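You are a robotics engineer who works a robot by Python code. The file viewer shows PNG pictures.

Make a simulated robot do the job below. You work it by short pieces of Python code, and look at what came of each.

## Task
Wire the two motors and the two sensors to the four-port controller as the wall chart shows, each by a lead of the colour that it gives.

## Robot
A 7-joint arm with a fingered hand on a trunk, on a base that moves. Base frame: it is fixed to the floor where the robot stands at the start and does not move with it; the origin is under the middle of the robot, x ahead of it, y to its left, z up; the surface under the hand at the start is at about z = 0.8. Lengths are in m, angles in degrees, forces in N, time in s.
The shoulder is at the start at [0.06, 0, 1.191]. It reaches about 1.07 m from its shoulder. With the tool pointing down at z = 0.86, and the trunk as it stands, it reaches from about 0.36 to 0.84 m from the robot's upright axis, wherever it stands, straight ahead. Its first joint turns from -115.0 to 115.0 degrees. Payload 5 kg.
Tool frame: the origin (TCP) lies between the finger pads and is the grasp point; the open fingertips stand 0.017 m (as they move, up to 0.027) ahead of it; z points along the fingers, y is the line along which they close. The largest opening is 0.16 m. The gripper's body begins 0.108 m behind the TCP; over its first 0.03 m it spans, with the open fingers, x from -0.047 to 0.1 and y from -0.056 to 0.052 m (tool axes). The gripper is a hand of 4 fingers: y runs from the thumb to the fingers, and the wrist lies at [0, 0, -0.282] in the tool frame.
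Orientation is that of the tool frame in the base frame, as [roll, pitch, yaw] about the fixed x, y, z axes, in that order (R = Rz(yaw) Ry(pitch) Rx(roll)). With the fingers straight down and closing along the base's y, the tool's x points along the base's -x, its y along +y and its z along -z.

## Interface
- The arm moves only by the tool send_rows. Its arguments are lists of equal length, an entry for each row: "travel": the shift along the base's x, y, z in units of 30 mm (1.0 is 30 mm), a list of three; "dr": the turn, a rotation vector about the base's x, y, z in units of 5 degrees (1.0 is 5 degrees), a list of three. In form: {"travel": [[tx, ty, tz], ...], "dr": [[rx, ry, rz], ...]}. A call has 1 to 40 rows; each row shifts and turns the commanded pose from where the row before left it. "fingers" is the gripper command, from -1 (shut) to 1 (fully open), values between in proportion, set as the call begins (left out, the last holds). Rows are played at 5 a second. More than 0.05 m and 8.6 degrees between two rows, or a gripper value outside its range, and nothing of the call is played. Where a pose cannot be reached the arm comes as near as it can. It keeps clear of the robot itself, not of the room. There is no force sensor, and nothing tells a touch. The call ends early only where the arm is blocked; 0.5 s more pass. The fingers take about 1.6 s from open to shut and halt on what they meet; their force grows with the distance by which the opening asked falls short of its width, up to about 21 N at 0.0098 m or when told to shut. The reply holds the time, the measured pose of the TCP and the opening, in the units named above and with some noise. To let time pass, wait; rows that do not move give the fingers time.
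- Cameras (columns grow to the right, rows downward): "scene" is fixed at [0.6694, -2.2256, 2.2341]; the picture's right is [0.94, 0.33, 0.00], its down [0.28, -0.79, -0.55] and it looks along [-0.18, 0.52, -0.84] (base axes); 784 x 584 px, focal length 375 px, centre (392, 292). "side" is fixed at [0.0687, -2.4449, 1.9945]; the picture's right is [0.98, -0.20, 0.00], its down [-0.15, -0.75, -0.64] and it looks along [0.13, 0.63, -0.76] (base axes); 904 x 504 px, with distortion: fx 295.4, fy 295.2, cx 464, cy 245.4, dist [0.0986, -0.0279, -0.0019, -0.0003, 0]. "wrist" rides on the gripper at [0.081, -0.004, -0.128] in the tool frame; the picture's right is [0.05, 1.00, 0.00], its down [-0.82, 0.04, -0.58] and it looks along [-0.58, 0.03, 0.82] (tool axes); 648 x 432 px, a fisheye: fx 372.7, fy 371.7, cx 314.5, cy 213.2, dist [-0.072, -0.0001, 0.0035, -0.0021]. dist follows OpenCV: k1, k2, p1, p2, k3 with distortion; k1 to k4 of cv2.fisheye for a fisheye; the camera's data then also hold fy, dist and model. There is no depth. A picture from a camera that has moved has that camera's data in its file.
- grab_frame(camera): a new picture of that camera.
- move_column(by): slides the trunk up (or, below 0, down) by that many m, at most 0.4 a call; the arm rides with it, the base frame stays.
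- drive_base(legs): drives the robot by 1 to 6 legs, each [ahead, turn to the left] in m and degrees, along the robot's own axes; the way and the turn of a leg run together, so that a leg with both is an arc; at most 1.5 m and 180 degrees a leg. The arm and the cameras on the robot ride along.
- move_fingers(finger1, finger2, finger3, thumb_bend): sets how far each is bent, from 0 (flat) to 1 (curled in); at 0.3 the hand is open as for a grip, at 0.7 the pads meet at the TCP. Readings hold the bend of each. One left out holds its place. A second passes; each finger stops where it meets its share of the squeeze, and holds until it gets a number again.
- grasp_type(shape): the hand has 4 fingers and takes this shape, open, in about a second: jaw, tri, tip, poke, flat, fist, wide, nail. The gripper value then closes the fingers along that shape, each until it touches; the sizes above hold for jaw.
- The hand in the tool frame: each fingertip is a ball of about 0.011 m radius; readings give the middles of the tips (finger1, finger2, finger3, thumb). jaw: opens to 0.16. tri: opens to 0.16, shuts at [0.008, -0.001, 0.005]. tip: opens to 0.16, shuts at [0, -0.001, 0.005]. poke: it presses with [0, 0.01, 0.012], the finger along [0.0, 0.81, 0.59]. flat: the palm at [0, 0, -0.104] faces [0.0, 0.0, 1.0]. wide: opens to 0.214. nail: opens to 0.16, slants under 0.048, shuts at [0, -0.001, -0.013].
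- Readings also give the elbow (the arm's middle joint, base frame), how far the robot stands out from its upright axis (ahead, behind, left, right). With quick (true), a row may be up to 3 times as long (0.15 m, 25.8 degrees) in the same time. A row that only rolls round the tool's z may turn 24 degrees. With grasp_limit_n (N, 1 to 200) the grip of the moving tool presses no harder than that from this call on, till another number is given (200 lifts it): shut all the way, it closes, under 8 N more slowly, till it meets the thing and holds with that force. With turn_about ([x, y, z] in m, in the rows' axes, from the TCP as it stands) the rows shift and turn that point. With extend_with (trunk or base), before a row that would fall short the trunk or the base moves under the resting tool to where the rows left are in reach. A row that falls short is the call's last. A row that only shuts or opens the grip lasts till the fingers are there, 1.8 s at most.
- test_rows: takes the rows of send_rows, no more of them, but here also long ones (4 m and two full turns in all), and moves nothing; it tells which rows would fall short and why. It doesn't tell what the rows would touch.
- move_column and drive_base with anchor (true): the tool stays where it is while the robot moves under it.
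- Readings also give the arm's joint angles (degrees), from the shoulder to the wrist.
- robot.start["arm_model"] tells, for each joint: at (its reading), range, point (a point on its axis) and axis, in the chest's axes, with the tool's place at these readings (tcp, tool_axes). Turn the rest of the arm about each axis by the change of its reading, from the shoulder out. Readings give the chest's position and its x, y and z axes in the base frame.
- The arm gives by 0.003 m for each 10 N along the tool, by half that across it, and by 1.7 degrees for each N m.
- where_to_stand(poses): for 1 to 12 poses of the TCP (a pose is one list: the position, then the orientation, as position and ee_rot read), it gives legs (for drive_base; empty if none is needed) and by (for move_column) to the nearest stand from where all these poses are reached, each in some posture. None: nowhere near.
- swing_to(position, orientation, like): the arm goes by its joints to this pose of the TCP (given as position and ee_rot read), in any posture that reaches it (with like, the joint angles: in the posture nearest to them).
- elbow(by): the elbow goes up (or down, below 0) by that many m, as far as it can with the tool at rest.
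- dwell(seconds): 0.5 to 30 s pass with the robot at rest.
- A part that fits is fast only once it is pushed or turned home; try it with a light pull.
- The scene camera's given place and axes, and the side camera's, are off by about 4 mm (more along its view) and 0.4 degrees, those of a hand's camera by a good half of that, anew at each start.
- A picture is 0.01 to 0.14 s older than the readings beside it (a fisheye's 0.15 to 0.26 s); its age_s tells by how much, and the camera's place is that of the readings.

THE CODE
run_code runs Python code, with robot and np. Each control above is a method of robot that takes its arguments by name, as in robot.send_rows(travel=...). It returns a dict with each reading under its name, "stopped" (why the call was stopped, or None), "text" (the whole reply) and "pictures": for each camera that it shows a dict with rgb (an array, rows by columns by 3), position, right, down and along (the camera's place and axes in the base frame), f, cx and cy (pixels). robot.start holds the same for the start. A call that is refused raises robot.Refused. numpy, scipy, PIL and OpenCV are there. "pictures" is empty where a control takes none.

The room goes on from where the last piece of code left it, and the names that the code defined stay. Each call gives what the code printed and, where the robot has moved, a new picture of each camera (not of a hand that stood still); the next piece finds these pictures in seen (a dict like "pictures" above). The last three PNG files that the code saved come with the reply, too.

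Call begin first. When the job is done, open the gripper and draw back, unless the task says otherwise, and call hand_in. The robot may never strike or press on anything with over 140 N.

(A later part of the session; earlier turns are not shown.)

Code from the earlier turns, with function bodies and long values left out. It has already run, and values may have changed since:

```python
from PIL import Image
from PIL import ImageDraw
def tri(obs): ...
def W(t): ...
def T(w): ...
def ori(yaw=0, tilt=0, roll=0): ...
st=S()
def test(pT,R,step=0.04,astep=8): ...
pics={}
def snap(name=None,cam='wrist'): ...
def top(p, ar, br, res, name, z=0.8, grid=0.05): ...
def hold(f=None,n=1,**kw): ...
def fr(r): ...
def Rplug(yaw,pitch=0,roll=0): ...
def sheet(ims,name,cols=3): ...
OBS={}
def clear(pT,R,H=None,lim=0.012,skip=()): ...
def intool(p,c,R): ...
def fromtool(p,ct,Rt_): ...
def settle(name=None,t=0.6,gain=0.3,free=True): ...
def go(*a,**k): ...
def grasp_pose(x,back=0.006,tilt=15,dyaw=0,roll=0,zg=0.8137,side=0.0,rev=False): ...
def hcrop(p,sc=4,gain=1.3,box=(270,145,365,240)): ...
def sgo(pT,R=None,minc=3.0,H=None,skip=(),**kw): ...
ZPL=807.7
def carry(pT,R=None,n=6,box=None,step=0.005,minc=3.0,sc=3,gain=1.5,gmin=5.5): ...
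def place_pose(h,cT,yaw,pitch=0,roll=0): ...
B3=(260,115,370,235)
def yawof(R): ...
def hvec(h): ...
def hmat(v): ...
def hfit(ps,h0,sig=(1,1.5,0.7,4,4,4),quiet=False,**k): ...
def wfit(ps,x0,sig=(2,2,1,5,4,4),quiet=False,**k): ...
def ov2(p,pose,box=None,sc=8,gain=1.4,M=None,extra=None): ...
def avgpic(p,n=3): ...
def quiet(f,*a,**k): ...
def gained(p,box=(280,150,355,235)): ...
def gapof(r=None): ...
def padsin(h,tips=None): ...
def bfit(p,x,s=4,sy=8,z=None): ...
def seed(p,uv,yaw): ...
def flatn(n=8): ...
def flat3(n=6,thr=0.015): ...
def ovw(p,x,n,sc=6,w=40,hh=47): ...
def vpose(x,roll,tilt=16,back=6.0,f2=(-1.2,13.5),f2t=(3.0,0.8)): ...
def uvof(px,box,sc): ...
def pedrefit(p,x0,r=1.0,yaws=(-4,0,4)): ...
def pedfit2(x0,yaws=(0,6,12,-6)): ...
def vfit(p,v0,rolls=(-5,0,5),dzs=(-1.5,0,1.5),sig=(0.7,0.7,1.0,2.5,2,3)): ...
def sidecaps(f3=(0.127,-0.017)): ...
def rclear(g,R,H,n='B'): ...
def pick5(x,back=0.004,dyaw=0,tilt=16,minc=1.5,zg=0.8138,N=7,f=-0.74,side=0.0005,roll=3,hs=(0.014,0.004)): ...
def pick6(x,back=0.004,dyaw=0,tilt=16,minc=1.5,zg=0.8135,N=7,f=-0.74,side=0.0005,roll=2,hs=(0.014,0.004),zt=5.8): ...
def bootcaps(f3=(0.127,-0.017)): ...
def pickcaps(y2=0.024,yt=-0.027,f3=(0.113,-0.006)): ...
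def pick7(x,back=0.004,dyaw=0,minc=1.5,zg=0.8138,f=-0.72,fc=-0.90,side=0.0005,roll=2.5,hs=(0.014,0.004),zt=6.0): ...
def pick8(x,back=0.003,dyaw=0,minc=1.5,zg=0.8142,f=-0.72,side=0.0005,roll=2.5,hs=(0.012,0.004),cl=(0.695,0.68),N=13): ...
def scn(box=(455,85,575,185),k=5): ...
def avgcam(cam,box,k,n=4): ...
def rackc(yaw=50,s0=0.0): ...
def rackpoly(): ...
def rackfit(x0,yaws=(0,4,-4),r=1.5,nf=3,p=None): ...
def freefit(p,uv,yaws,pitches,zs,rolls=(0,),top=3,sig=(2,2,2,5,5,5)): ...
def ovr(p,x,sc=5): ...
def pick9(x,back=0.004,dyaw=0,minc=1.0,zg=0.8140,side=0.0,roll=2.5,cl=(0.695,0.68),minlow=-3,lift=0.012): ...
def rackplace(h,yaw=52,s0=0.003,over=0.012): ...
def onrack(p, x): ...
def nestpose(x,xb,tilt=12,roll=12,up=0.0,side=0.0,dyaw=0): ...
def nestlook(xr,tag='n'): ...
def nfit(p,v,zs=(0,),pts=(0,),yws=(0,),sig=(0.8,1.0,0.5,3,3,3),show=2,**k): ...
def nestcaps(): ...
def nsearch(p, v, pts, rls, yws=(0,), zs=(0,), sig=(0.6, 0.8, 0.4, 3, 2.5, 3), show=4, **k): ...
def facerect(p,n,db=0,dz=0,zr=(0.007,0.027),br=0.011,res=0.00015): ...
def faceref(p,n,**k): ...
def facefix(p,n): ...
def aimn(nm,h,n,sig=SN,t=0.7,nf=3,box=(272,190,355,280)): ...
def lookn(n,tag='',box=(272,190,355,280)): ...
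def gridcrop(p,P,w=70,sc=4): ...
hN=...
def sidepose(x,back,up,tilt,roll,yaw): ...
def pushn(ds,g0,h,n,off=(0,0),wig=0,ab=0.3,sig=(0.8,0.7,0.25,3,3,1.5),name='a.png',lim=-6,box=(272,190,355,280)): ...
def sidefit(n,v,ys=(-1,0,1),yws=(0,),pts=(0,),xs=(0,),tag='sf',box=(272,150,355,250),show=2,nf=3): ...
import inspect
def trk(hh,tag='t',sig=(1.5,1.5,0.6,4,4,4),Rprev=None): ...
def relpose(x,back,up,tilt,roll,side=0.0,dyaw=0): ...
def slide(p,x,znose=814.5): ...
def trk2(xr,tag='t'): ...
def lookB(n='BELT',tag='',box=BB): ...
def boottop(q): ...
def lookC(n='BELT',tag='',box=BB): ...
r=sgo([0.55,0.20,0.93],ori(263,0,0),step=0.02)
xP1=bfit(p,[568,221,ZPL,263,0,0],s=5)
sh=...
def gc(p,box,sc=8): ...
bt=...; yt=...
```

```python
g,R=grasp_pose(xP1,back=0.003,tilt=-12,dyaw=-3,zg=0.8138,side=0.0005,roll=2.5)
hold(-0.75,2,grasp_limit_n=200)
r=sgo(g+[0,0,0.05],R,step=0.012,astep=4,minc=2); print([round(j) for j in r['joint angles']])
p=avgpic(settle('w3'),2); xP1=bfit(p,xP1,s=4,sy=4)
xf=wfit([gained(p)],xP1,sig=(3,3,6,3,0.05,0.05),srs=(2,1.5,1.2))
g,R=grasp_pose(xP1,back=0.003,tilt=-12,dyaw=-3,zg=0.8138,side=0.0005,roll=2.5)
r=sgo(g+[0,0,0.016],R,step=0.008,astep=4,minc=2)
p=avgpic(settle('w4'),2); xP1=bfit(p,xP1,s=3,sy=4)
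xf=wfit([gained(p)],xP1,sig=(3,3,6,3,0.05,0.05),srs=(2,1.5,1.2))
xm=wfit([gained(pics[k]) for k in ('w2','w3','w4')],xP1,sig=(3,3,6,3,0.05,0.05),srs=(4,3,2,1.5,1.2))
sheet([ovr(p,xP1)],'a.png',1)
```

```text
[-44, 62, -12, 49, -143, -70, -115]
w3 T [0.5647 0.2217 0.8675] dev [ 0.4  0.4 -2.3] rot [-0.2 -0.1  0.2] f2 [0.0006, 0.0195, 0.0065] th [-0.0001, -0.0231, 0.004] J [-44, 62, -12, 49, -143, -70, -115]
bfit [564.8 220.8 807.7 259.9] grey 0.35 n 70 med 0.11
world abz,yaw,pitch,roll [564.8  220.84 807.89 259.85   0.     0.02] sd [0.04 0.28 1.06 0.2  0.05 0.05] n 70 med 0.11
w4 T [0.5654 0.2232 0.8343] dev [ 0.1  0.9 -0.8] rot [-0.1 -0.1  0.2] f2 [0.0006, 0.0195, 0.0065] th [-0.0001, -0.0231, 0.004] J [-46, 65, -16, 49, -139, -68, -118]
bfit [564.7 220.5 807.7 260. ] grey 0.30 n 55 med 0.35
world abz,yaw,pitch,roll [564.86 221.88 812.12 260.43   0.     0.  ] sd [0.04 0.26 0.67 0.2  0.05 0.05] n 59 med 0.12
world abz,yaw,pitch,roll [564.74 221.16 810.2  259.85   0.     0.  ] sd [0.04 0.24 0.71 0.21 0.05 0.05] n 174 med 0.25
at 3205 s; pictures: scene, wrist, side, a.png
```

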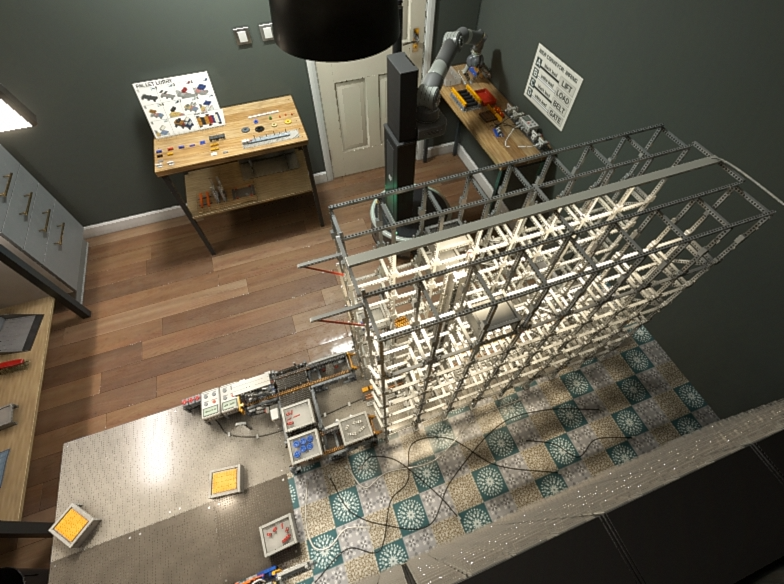

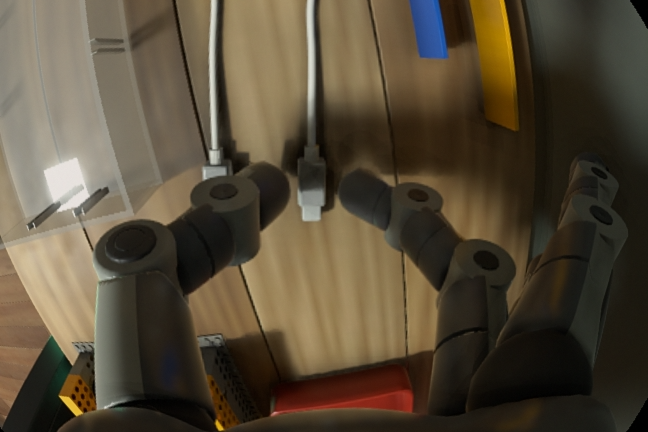

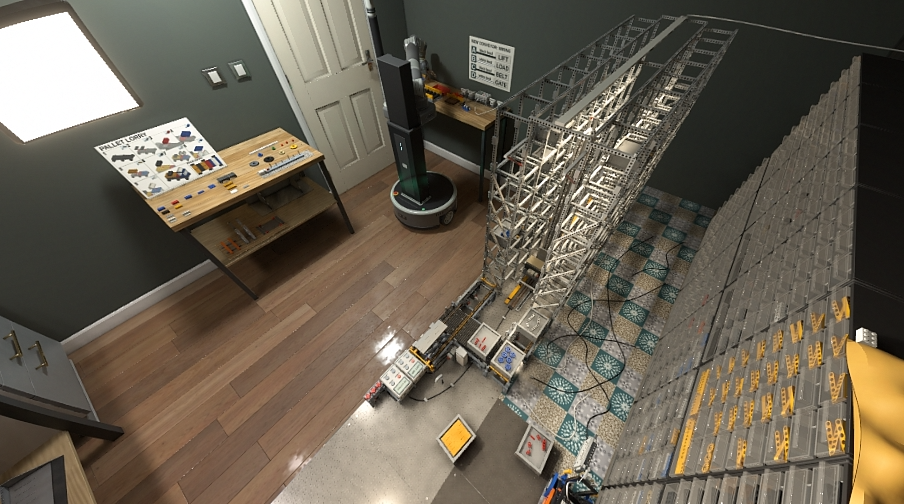

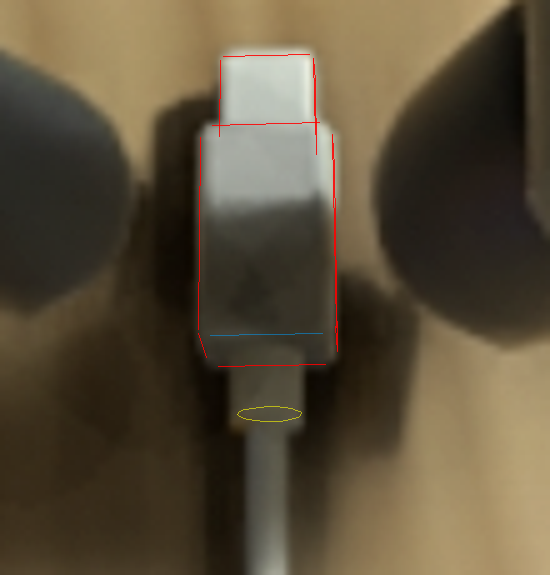

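```python
h=pick6(xP1,back=0.003,dyaw=-3,tilt=-12,roll=2.5,zg=0.8142,zt=6.0,f=-0.75,N=6,hs=(0.005,))
print(h is not None and np.round(hvec(h),1), gapof(), st.last['bend'])
```

```text
clear {'f2/table': 5.6, 'th/table': 4.2}
bfit [564.9 220.2 807.7 259.2] grey 0.32 n 58 med 0.29
clear {'f2/table': 0.7, 'th/table': -0.7}
bfit [564.7 221.  807.7 259.4] grey 0.35 n 59 med 0.30
before [-4.5 -0.2 13.1 11.8  3.2 -2.5] [-2.5 19.5  8.3] [ -3.2 -22.3   9.3] dev [-0.   0.3  2.2]
bfit [564.8 220.6 807.7 259.5] grey 0.35 n 61 med 0.17
before [-4.2 -0.2 12.8 11.8  3.3 -2.4] [-2.3 19.5  8. ] [ -2.9 -22.3   9.1] dev [ 0.1 -0.3  3.1]
gap 7.4
clear {'f2/table': 3.7, 'th/table': 2.7, 'f1/wall': 7.9}
gaps [np.float64(7.4)] [0.0002 0.0133 0.006 ] [-0.0004 -0.0181  0.0036]
h [-5.5 -1.9 12.6 17.5  1.7 -0.6] n 35 med 0.14 pads [-3.  15.2  8.2] [ -2.6 -16.2  10. ]
[-5.5 -1.9 12.6 17.5  1.7 -0.6] 7.4 [0.0, 0.69, 0.01, 0.67]
at 3218 s; pictures: scene, wrist, side, a.png
```

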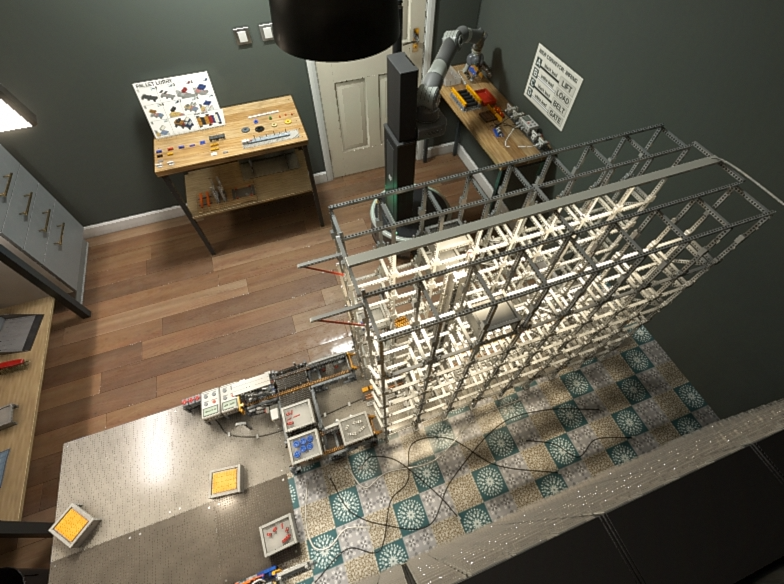

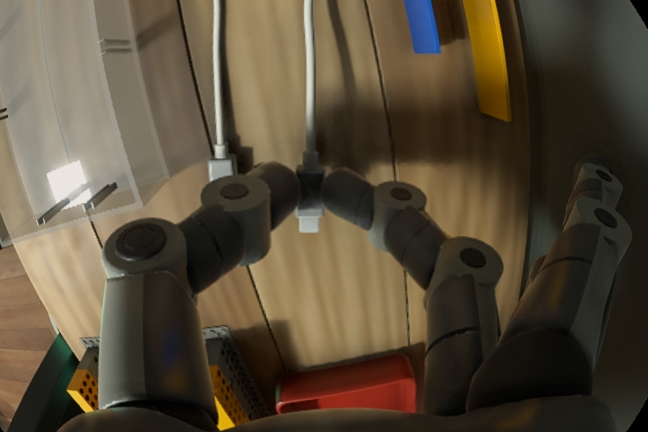

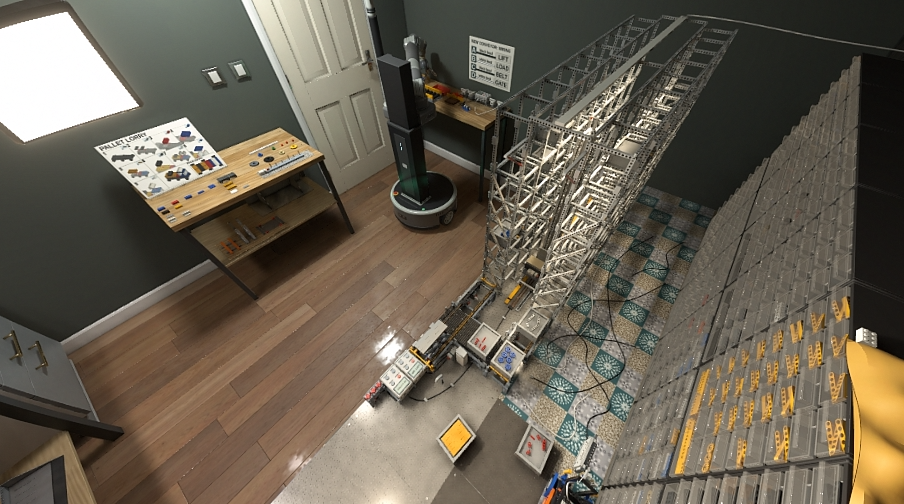

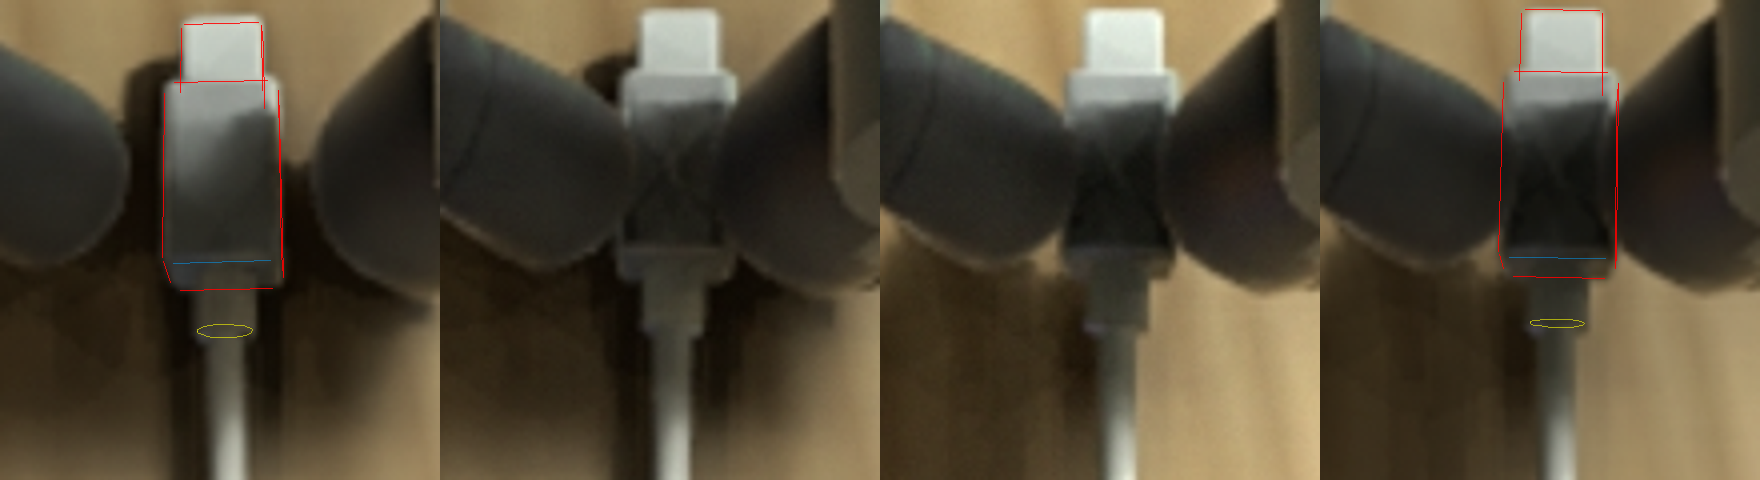

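```python
p=avgpic(quiet(settle,'g1'),3); h=hfit([gained(p)],hmat([-4.5,-1.9,10.2,13,1.7,-3]),sig=(1,1,0.2,3,2,1))
ims=carry(np.array([0.545,0.19,0.92]),n=3,box=B3,sc=3,gain=2.0,minc=1)
print(st.last['trunk travel left (down, up)'],[round(j) for j in st.last['joint angles']])
sheet(ims,'a.png',3)
```

```text
hand xyz,pitch,yaw,roll [-4.42 -2.1  10.19 10.5   2.19 -2.67] sd [0.17 0.06 0.2  0.81 0.25 0.74] n 34 med 0.13
LOST?
gaps [np.float64(7.4), np.float64(7.4), np.float64(-1.4)] [-0.0004  0.0067  0.0039] [ 0.0002 -0.0159  0.0029]
[-0.7, 0.29] [-47, 52, -18, 61, -139, -69, -118]
at 3224 s; pictures: scene, wrist, side, a.png
```

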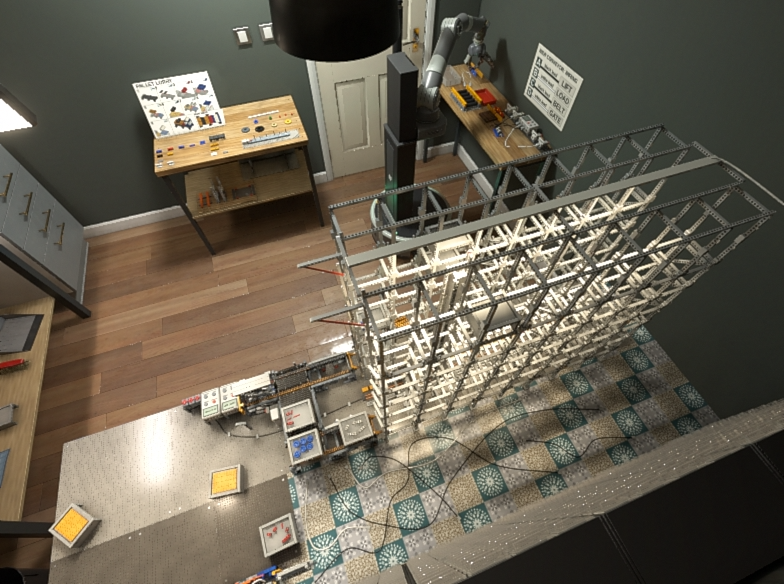

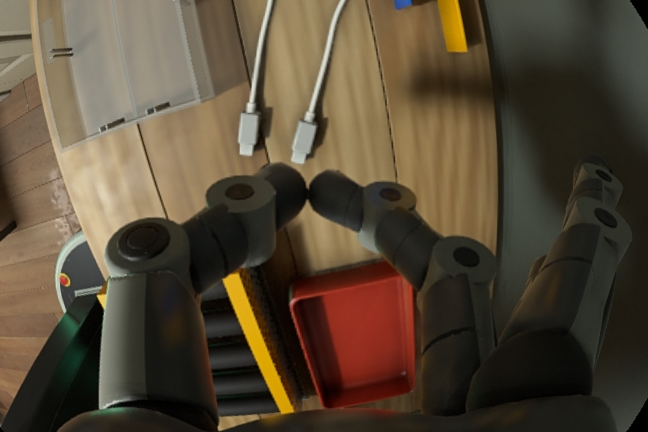

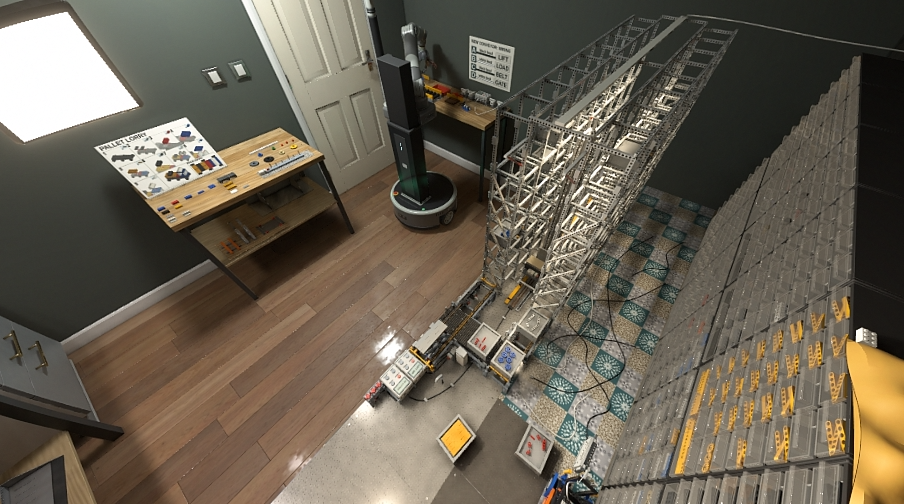

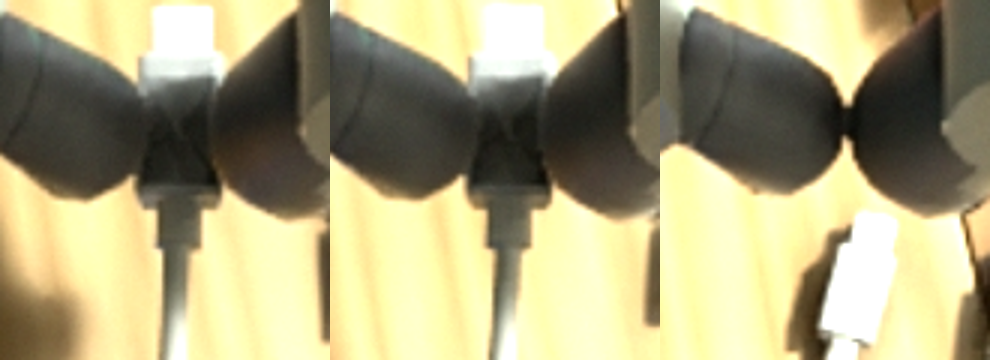

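```python
import linecache
ks=[k for k in linecache.cache if str(k).startswith('code')]
print(len(ks),ks[:3],st.last['shape'])
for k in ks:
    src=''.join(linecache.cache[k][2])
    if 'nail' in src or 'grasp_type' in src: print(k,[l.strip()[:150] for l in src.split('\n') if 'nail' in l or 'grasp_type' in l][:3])
```

```text
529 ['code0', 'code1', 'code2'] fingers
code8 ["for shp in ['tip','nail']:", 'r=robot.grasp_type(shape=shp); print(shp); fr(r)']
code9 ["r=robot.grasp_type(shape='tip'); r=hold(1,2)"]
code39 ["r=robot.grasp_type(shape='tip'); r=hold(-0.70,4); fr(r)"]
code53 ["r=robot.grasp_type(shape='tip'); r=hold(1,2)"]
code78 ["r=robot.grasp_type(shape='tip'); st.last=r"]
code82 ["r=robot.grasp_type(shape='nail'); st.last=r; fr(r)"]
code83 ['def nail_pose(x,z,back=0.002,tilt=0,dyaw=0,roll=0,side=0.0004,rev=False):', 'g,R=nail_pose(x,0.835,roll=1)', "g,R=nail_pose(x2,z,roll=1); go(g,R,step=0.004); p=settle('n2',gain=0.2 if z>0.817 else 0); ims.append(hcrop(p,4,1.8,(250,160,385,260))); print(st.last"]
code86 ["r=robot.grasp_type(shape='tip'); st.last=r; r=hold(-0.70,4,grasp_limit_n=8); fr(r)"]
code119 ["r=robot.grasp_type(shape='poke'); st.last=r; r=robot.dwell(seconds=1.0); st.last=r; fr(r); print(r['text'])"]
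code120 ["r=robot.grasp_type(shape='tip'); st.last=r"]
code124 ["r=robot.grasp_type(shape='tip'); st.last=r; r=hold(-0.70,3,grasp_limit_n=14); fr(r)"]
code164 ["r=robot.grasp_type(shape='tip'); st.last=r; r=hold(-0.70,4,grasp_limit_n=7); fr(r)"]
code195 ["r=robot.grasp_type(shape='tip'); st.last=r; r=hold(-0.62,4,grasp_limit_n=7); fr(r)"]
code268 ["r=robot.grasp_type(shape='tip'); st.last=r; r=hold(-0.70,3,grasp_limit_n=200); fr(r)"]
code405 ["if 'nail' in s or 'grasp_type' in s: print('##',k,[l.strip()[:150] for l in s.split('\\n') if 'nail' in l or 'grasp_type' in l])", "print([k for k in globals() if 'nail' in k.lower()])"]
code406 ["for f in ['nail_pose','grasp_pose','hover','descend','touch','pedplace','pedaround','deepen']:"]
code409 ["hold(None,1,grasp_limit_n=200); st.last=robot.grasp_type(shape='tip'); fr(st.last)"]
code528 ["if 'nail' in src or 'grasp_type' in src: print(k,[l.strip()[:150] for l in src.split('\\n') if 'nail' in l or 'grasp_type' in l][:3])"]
at 3224 s; pictures: none, as the robot has not moved
```

```python
ks=[k for k in pics if 'tips' in pics[k] and pics[k]['tips'][1][2]<-0.002 and 'tcp' in pics[k]]
ims=[]
for k in ks:
    p=pics[k]; print(k,np.round(T(p['tcp']),4),np.round(p['tips']*1000,1).tolist(),round(yawof(p['Rt']),1))
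    ims.append(hcrop(gained(p),2,1.0,(60,100,580,400)))
print(np.round(hvec(hN),1))
sheet(ims[:4],'a.png',2)
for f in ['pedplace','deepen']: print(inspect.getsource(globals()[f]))
```

```text
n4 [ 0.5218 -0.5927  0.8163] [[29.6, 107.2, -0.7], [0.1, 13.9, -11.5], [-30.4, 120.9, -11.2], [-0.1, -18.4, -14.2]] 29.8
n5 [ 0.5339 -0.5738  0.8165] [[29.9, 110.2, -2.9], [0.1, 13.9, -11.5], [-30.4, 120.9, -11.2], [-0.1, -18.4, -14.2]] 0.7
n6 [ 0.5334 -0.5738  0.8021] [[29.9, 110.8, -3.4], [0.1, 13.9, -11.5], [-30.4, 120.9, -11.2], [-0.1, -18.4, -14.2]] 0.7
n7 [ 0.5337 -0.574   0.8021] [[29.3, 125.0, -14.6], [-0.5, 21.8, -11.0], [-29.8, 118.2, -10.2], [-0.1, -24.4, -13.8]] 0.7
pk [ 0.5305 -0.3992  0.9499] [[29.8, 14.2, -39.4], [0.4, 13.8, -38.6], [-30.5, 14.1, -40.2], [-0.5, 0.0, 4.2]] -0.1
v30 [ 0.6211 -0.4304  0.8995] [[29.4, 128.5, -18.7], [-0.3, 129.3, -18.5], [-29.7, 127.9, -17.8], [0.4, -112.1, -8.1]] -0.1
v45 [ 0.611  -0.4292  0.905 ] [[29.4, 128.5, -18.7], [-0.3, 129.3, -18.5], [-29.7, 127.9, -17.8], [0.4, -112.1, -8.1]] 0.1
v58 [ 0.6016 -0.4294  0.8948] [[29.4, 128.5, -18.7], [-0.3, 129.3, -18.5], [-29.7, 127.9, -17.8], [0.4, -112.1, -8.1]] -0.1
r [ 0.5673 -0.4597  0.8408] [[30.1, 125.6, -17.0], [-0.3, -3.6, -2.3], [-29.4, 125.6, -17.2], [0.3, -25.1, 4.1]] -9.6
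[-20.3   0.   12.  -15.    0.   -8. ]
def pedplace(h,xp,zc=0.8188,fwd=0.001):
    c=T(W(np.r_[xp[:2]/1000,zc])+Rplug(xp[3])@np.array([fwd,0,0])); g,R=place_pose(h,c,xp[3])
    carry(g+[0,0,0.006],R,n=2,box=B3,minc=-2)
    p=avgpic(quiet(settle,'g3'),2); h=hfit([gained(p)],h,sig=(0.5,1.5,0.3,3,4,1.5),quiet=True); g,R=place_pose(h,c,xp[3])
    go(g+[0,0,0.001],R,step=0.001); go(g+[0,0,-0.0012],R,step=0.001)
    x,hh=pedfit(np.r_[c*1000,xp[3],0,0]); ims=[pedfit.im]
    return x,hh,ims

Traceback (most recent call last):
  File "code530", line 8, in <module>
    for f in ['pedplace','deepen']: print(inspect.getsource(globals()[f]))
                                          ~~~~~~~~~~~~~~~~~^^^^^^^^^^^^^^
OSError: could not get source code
at 3224 s; pictures: none, as the robot has not moved
```

View /tmp/a.png

```text
The path /tmp/a.png does not exist. Please provide a valid path.
```

```python
sheet(ims[:4],'b.png',2)
```

```text
at 3224 s; pictures: none, as the robot has not moved
```

```python
print(len(ims),ims[0].size)
sheet([hcrop(gained(pics[k]),2,1.0,(60,100,580,400)) for k in ('n4','n5','n6','n7')],'nl.png',2)
```

```text
9 (1040, 600)
at 3224 s; pictures: none, as the robot has not moved
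```

```python
sheet([hcrop(gained(pics[k]),2,1.0,(85,100,555,380)) for k in ('n4','n5','n6','n7')],'nl.png',2)
```

```text
at 3224 s; pictures: nl.png
```

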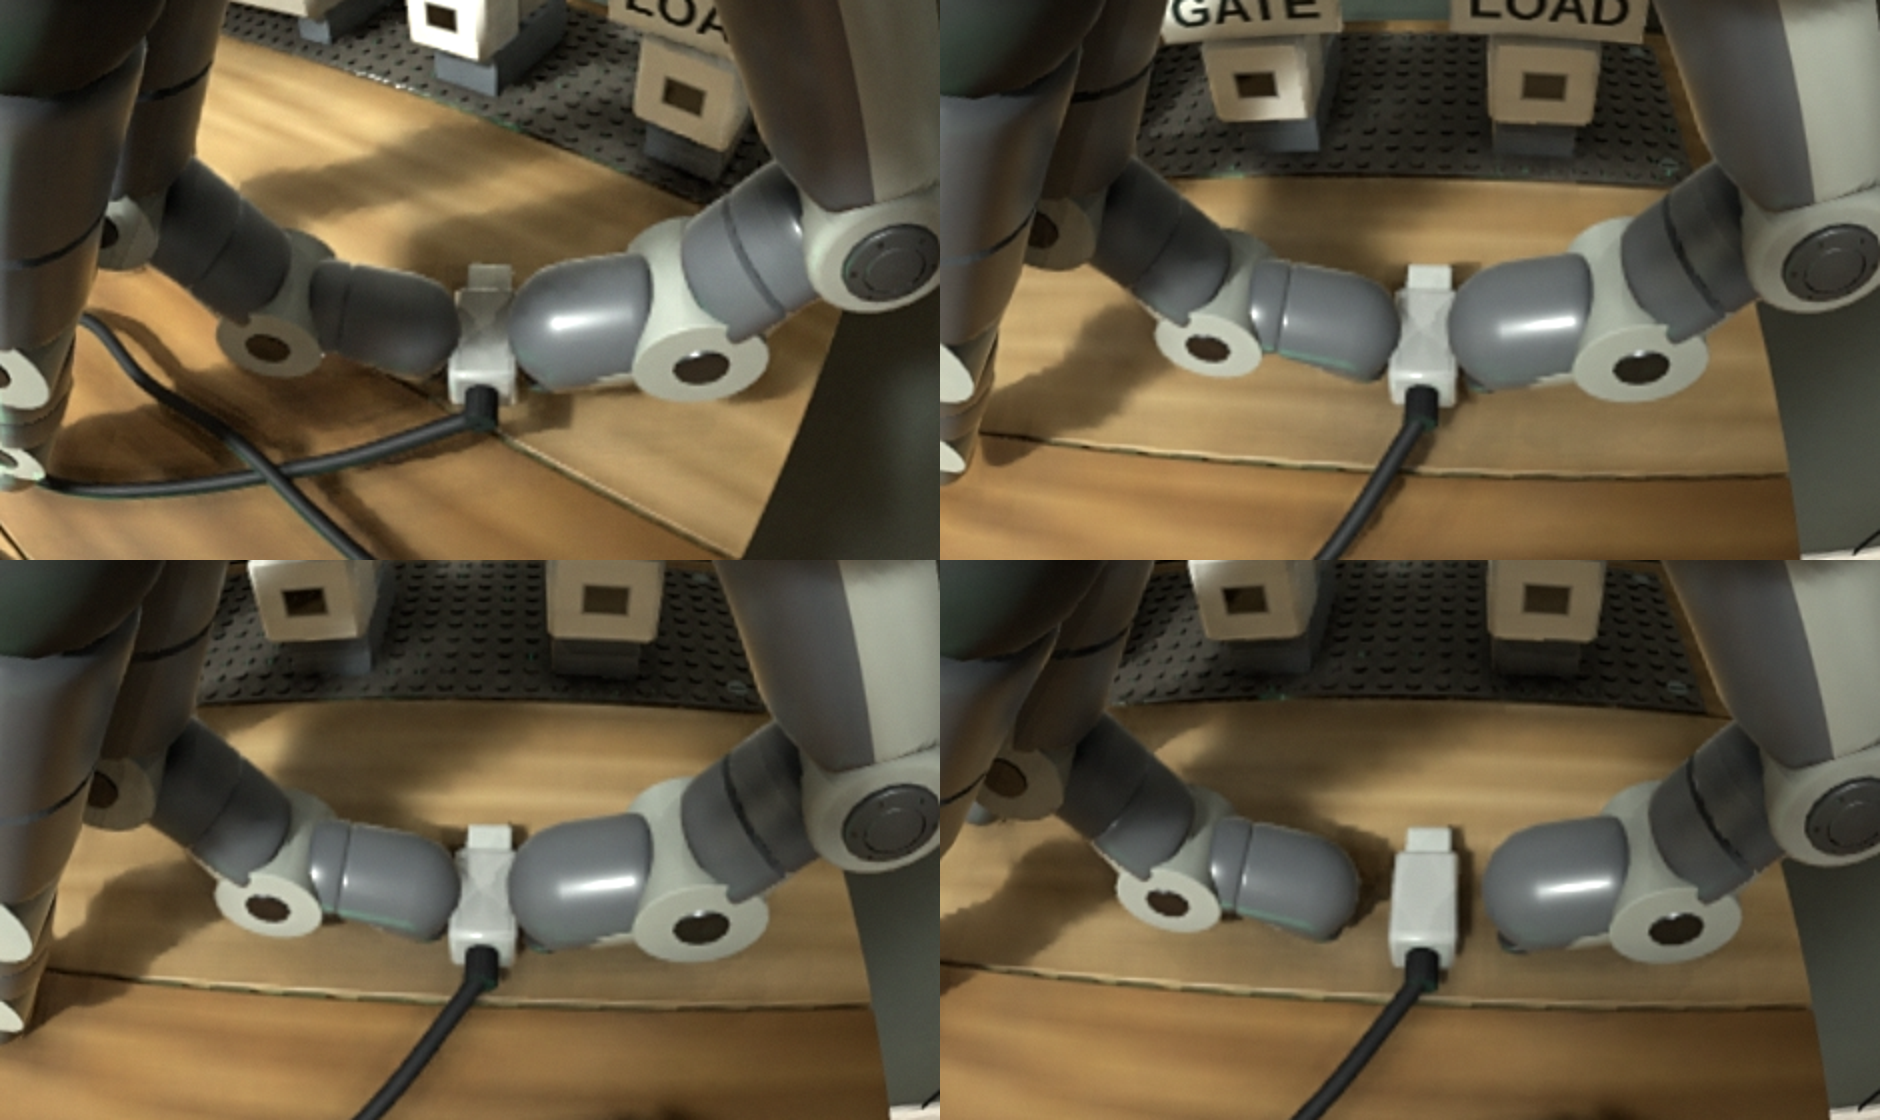

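```python
hold(-0.5,2,grasp_limit_n=200); print(st.last['shape'])
r=sgo([0.545,0.225,0.90],ori(255,-12,2.5),step=0.015)
p=avgpic(settle('w5'),3)
ZL=ZPL+2.5
top(gained(p),(0.44,0.70),(0.08,0.34),0.0003,'b.png',z=0.812)
```

```text
tip
w5 T [0.5453 0.2244 0.8995] dev [ 0.6 -1.1 -1. ] rot [ 0.1  0.1 -0.1] f2 [-0.0001, 0.0316, 0.0067] th [-0.0003, -0.0329, 0.0039] J [-48, 58, -18, 54, -138, -71, -113]
at 3226 s; pictures: scene, wrist, side, b.png
```

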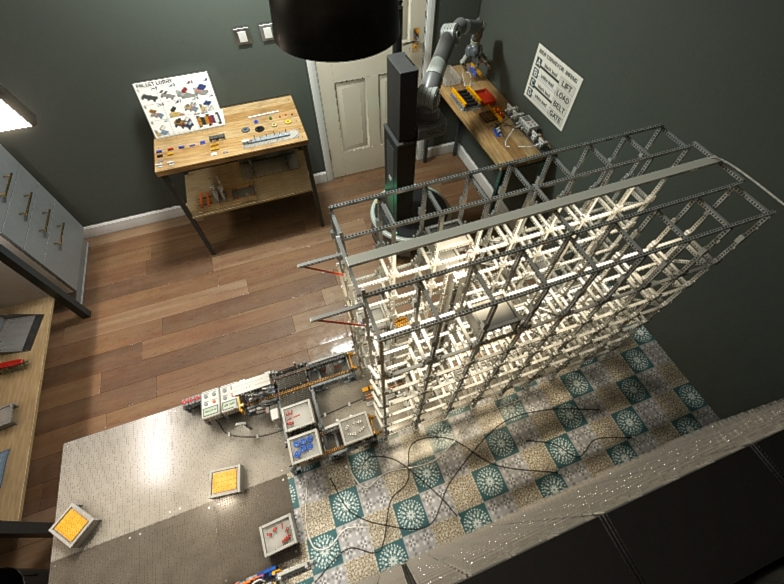

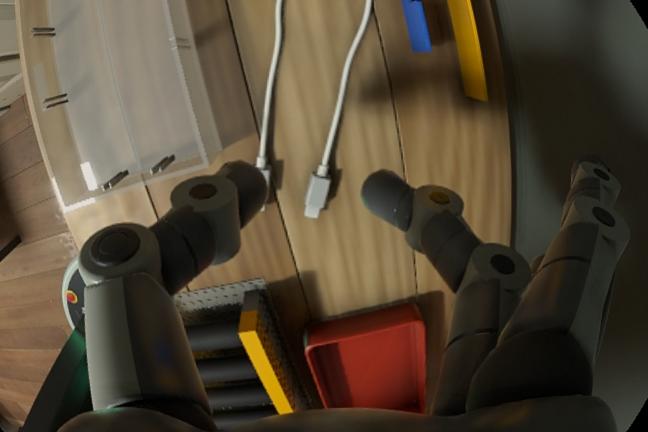

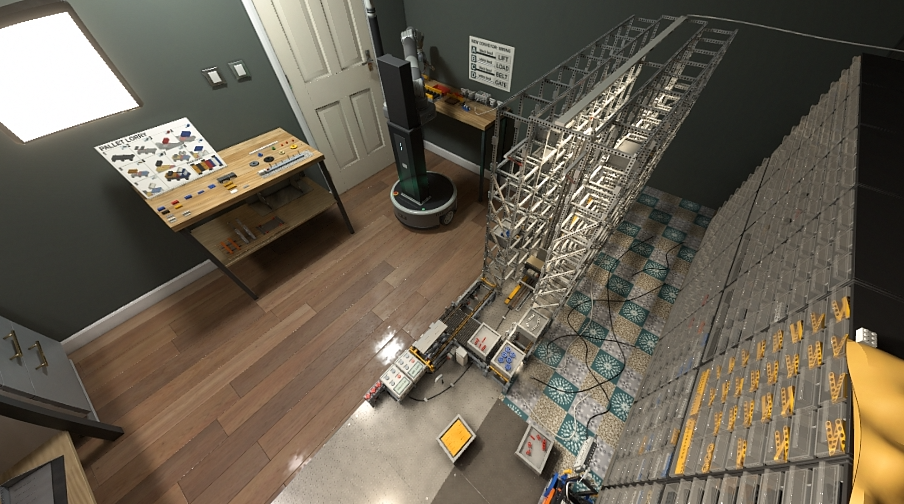

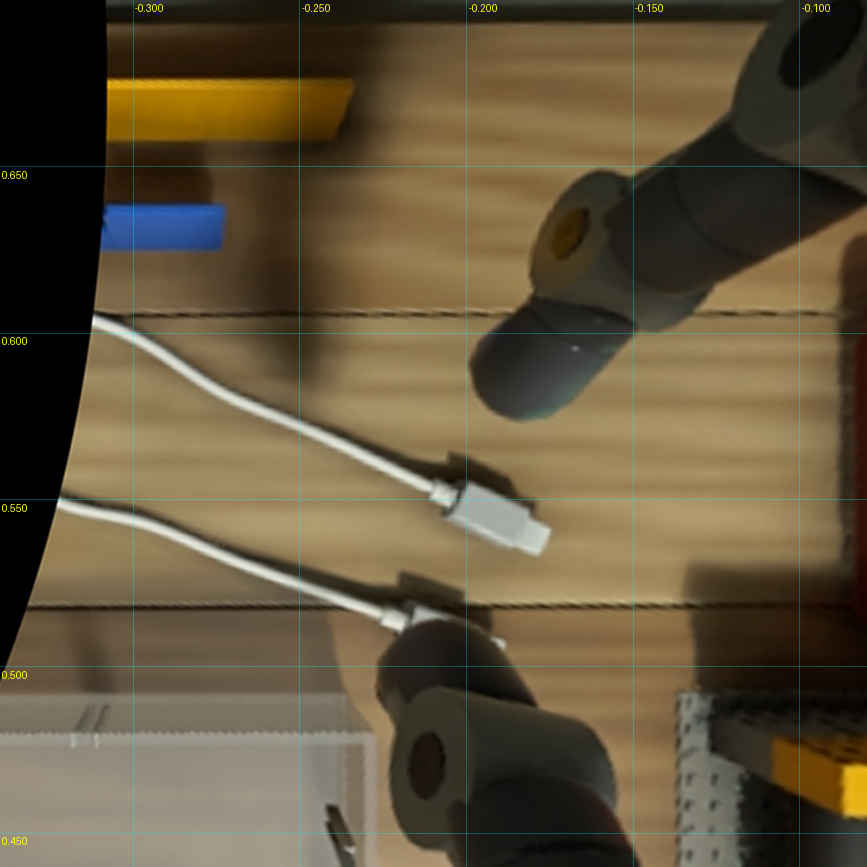

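```python
ZPL0=ZPL; print(ZPL0); ZPL=ZPL0+2.3
xP1=bfit(p,seed(p,(318,189),245),s=4,sy=8)
def lowpick(x,back=0.003,dyaw=0,tilt=0,roll=2.5,side=0.0005,f=-0.77,N=6,zg=None,lift=0.004):
    zg=ZPL/1000+0.0062 if zg is None else zg
    hold(f,3,grasp_limit_n=200)
    for hgt in (0.022,0.005):
        g,R=grasp_pose(x,back=back,tilt=tilt,dyaw=dyaw,zg=zg,side=side,roll=roll)
        sgo(g+[0,0,hgt],R,step=0.012 if hgt>0.01 else 0.004,astep=5,minc=1.5); p=avgpic(quiet(settle,'d1',gain=0.3 if hgt>0.01 else 0),2); e=T(p['meas']-st.p)
        x=bfit(p,x,s=3 if hgt>0.01 else 2,sy=4)
    g,R=grasp_pose(x,back=back,tilt=tilt,dyaw=dyaw,zg=zg,side=side,roll=roll)
    sgo(g-np.clip(e*0.5,-0.001,0.001)+[0,0,-0.0007],R,step=0.002,minc=-3)
    p=avgpic(quiet(settle,'dn',gain=0,free=False),2); x=bfit(p,x,s=1,sy=0)
    h0=intool(p,W(x[:3]/1000),Rplug(*x[3:])); print('before',np.round(hvec(h0),1),*padsin(h0),'dev',np.round(p['dev'],1))
    ims=[ov2(gained(p),fromtool(p,*h0),box=(230,115,370,235),sc=4,gain=1.0)]
    hold(-0.96,1,grasp_limit_n=N); print('gap',gapof())
    go(T(st.p)+[0,0,lift],step=0.001); print('gap',gapof(),st.last['bend']); ims.append(hcrop(gained(snap()),4,1.0,(230,115,370,235))); sheet(ims,'a.png',2)
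    return h0
g,R=grasp_pose(xP1,back=0.003,tilt=-6,dyaw=0,zg=0.8162,side=0.002,roll=2.5); print(test(g,R)[:40],clear(g,R,pickcaps(),lim=0.012))
h=lowpick(xP1,tilt=-6,side=0.002,lift=0.005)
```

```text
807.7
bfit [545.9 194.1 810.  244.2] grey 0.31 n 51 med 0.21
every row is in reach
fingertips at the  {'f2/table': 2.8, 'th/table': 0.5, 'th/clearbox': 8.0}
bfit [546.2 194.  810.  243.5] grey 0.31 n 53 med 0.28
clear {'th/table': 6.4}
bfit [546.3 194.2 810.  244.2] grey 0.31 n 59 med 0.17
clear {'th/table': 1.1, 'f2/table': 2.7}
bfit [546.4 195.1 810.  244.1] grey 0.31 n 56 med 0.28
before [-2.3 -2.4 10.1  6.1  0.2 -2.3] [-1.4 21.2  5.2] [ -1.  -20.3   5.6] dev [-0.1 -0.8 -0.5]
gap 7.2
gap 7.2 [0.19, 0.69, 0.21, 0.68]
at 3236 s; pictures: scene, wrist, side, a.png
```

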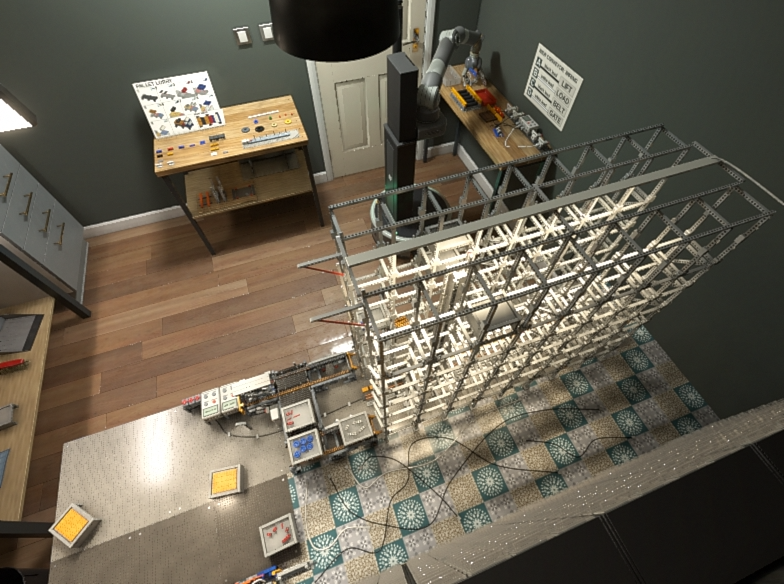

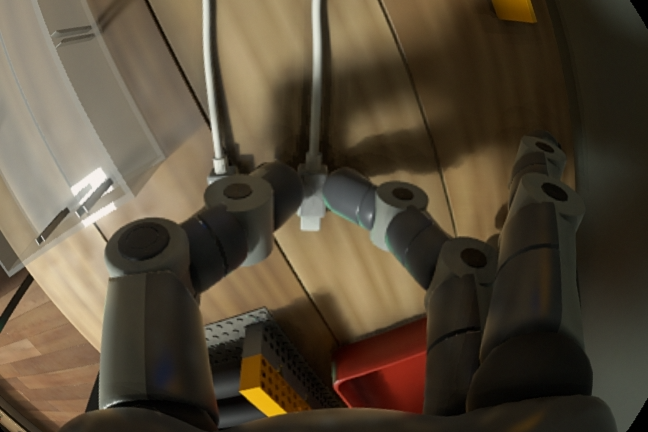

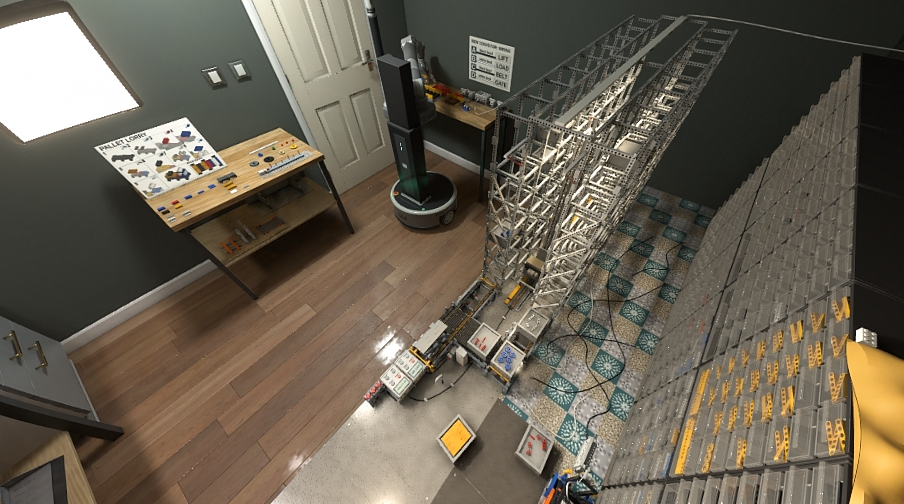

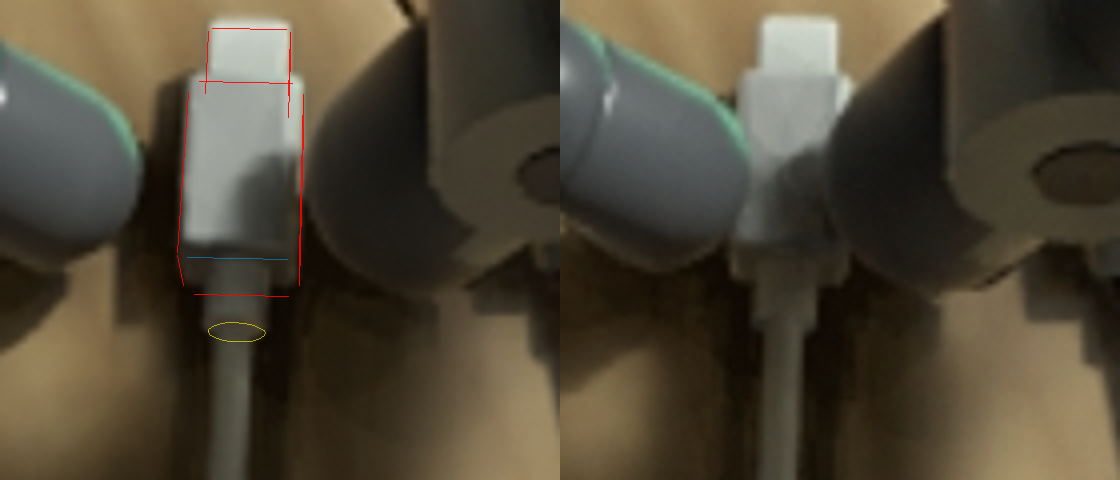

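```python
OBS['tray']=(np.array([0.562,0.002,0.82]),np.array([0.05,0.086,0.02]),np.eye(3))
h=hmat([-3.2,-1.5,10.1,6,0.2,-2.5])
zc=0.8135
ims=[]
for c,yw in [((0.538,0.165),256),((0.566,0.162),270)]:
    g,R=place_pose(h,[c[0],c[1],zc],yw)
    ims+=carry(g,R,n=2,box=(130,20,420,300),sc=1,gain=1.5,minc=1,step=0.004)
    if not carry.ok: break
sheet(ims,'a.png',4)
```

```text
clear {'th/table': 4.4, 'f2/table': 6.7}
gaps [np.float64(7.2), np.float64(7.2)] [0.0008 0.014  0.0049] [ 0.0004 -0.0172  0.0038]
clear {'f2/table': 6.7, 'th/table': 4.4}
LOST?
gaps [np.float64(7.2), np.float64(-1.4)] [-0.0002  0.0091  0.0055] [-0.0007 -0.0135  0.0035]
at 3241 s; pictures: scene, wrist, side, a.png
```

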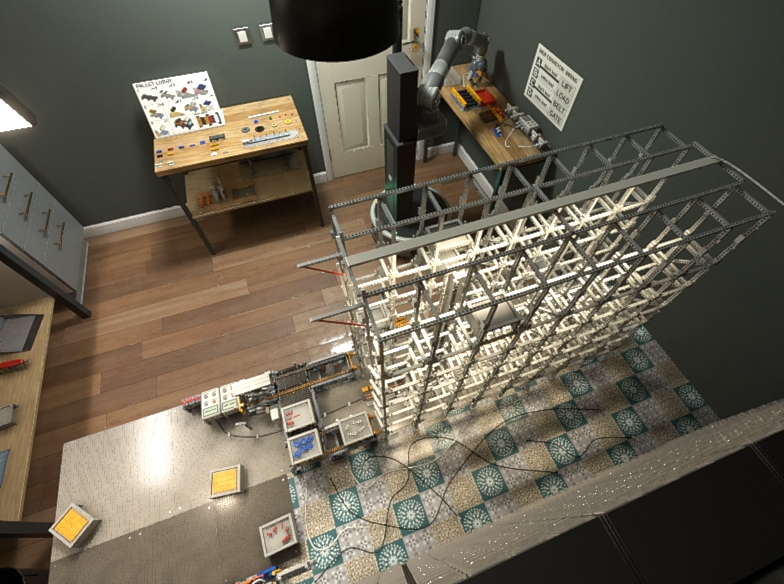

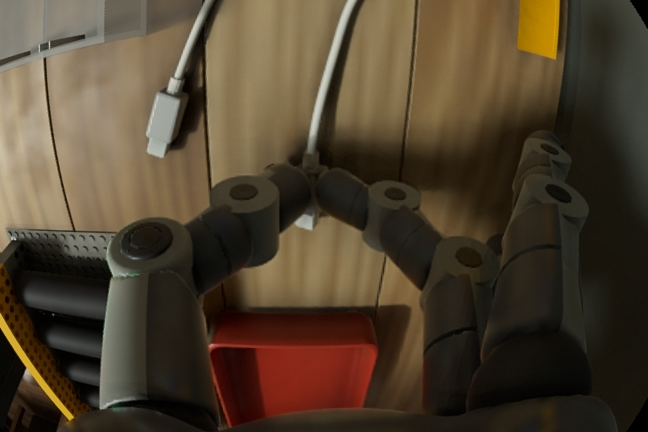

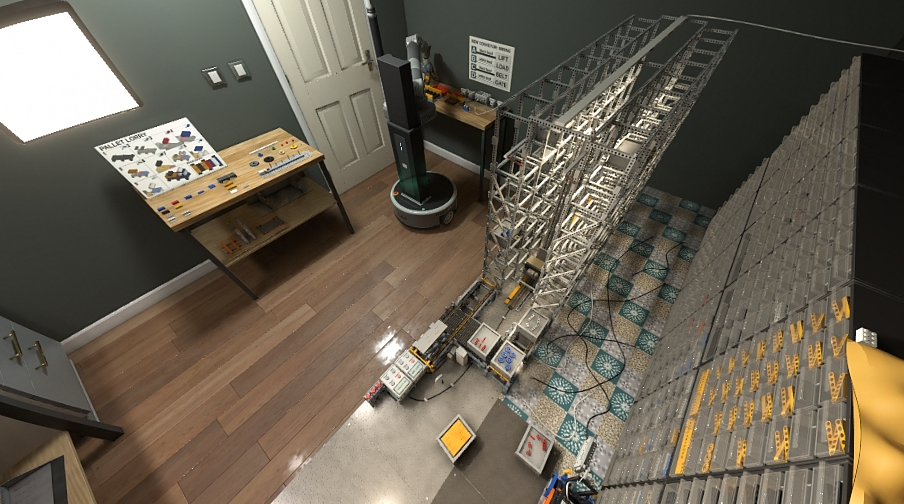

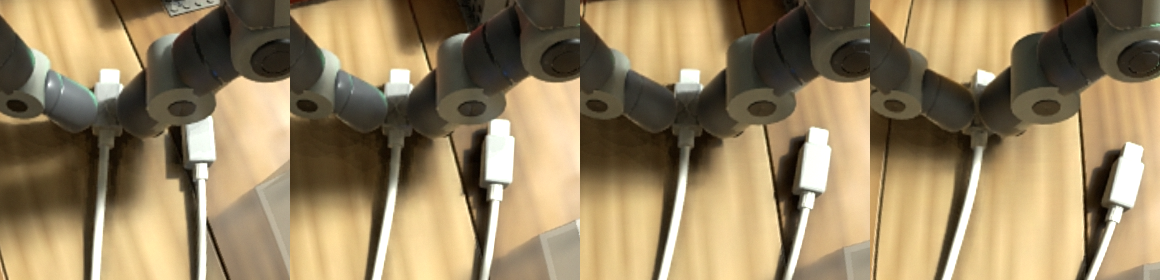

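```python
go(T(st.p)+[0,0,0.004],step=0.002); go(T(st.p)+[-0.005,0,0.035],step=0.008)
hold(None,1,grasp_limit_n=200)
sgo([0.545,0.165,0.87],ori(264,0,1),step=0.01)
st.last=robot.grasp_type(shape='nail'); fr(st.last)
r=hold(-0.70,4); fr(r); print([round(j) for j in r['joint angles']])
p=avgpic(settle('n0'),3)
top(gained(p),(0.44,0.70),(0.06,0.32),0.0003,'b.png',z=0.812)
```

```text
w 0.1598 bend [0.02, 0.31, 0.01, 0.32] tips [[0.03, 0.1234, -0.0148], [0.0002, 0.0873, 0.0081], [-0.0311, 0.1243, -0.0147], [0.0001, -0.0873, 0.007]] None
w 0.0241 bend [0.02, 0.7, 0.03, 0.54] tips [[0.03, 0.1234, -0.0148], [0.0005, 0.0219, -0.0123], [-0.0302, 0.1222, -0.0125], [0.0006, -0.0255, -0.0135]] None
[-47, 62, -18, 49, -140, -83, -116]
n0 T [0.5449 0.1651 0.8697] dev [-0.2  0.2 -0.6] rot [ 0.1 -0.  -0.2] f2 [0.0005, 0.0219, -0.0123] th [0.0006, -0.0255, -0.0135] J [-47, 62, -18, 49, -140, -83, -116]
at 3250 s; pictures: scene, wrist, side, b.png
```

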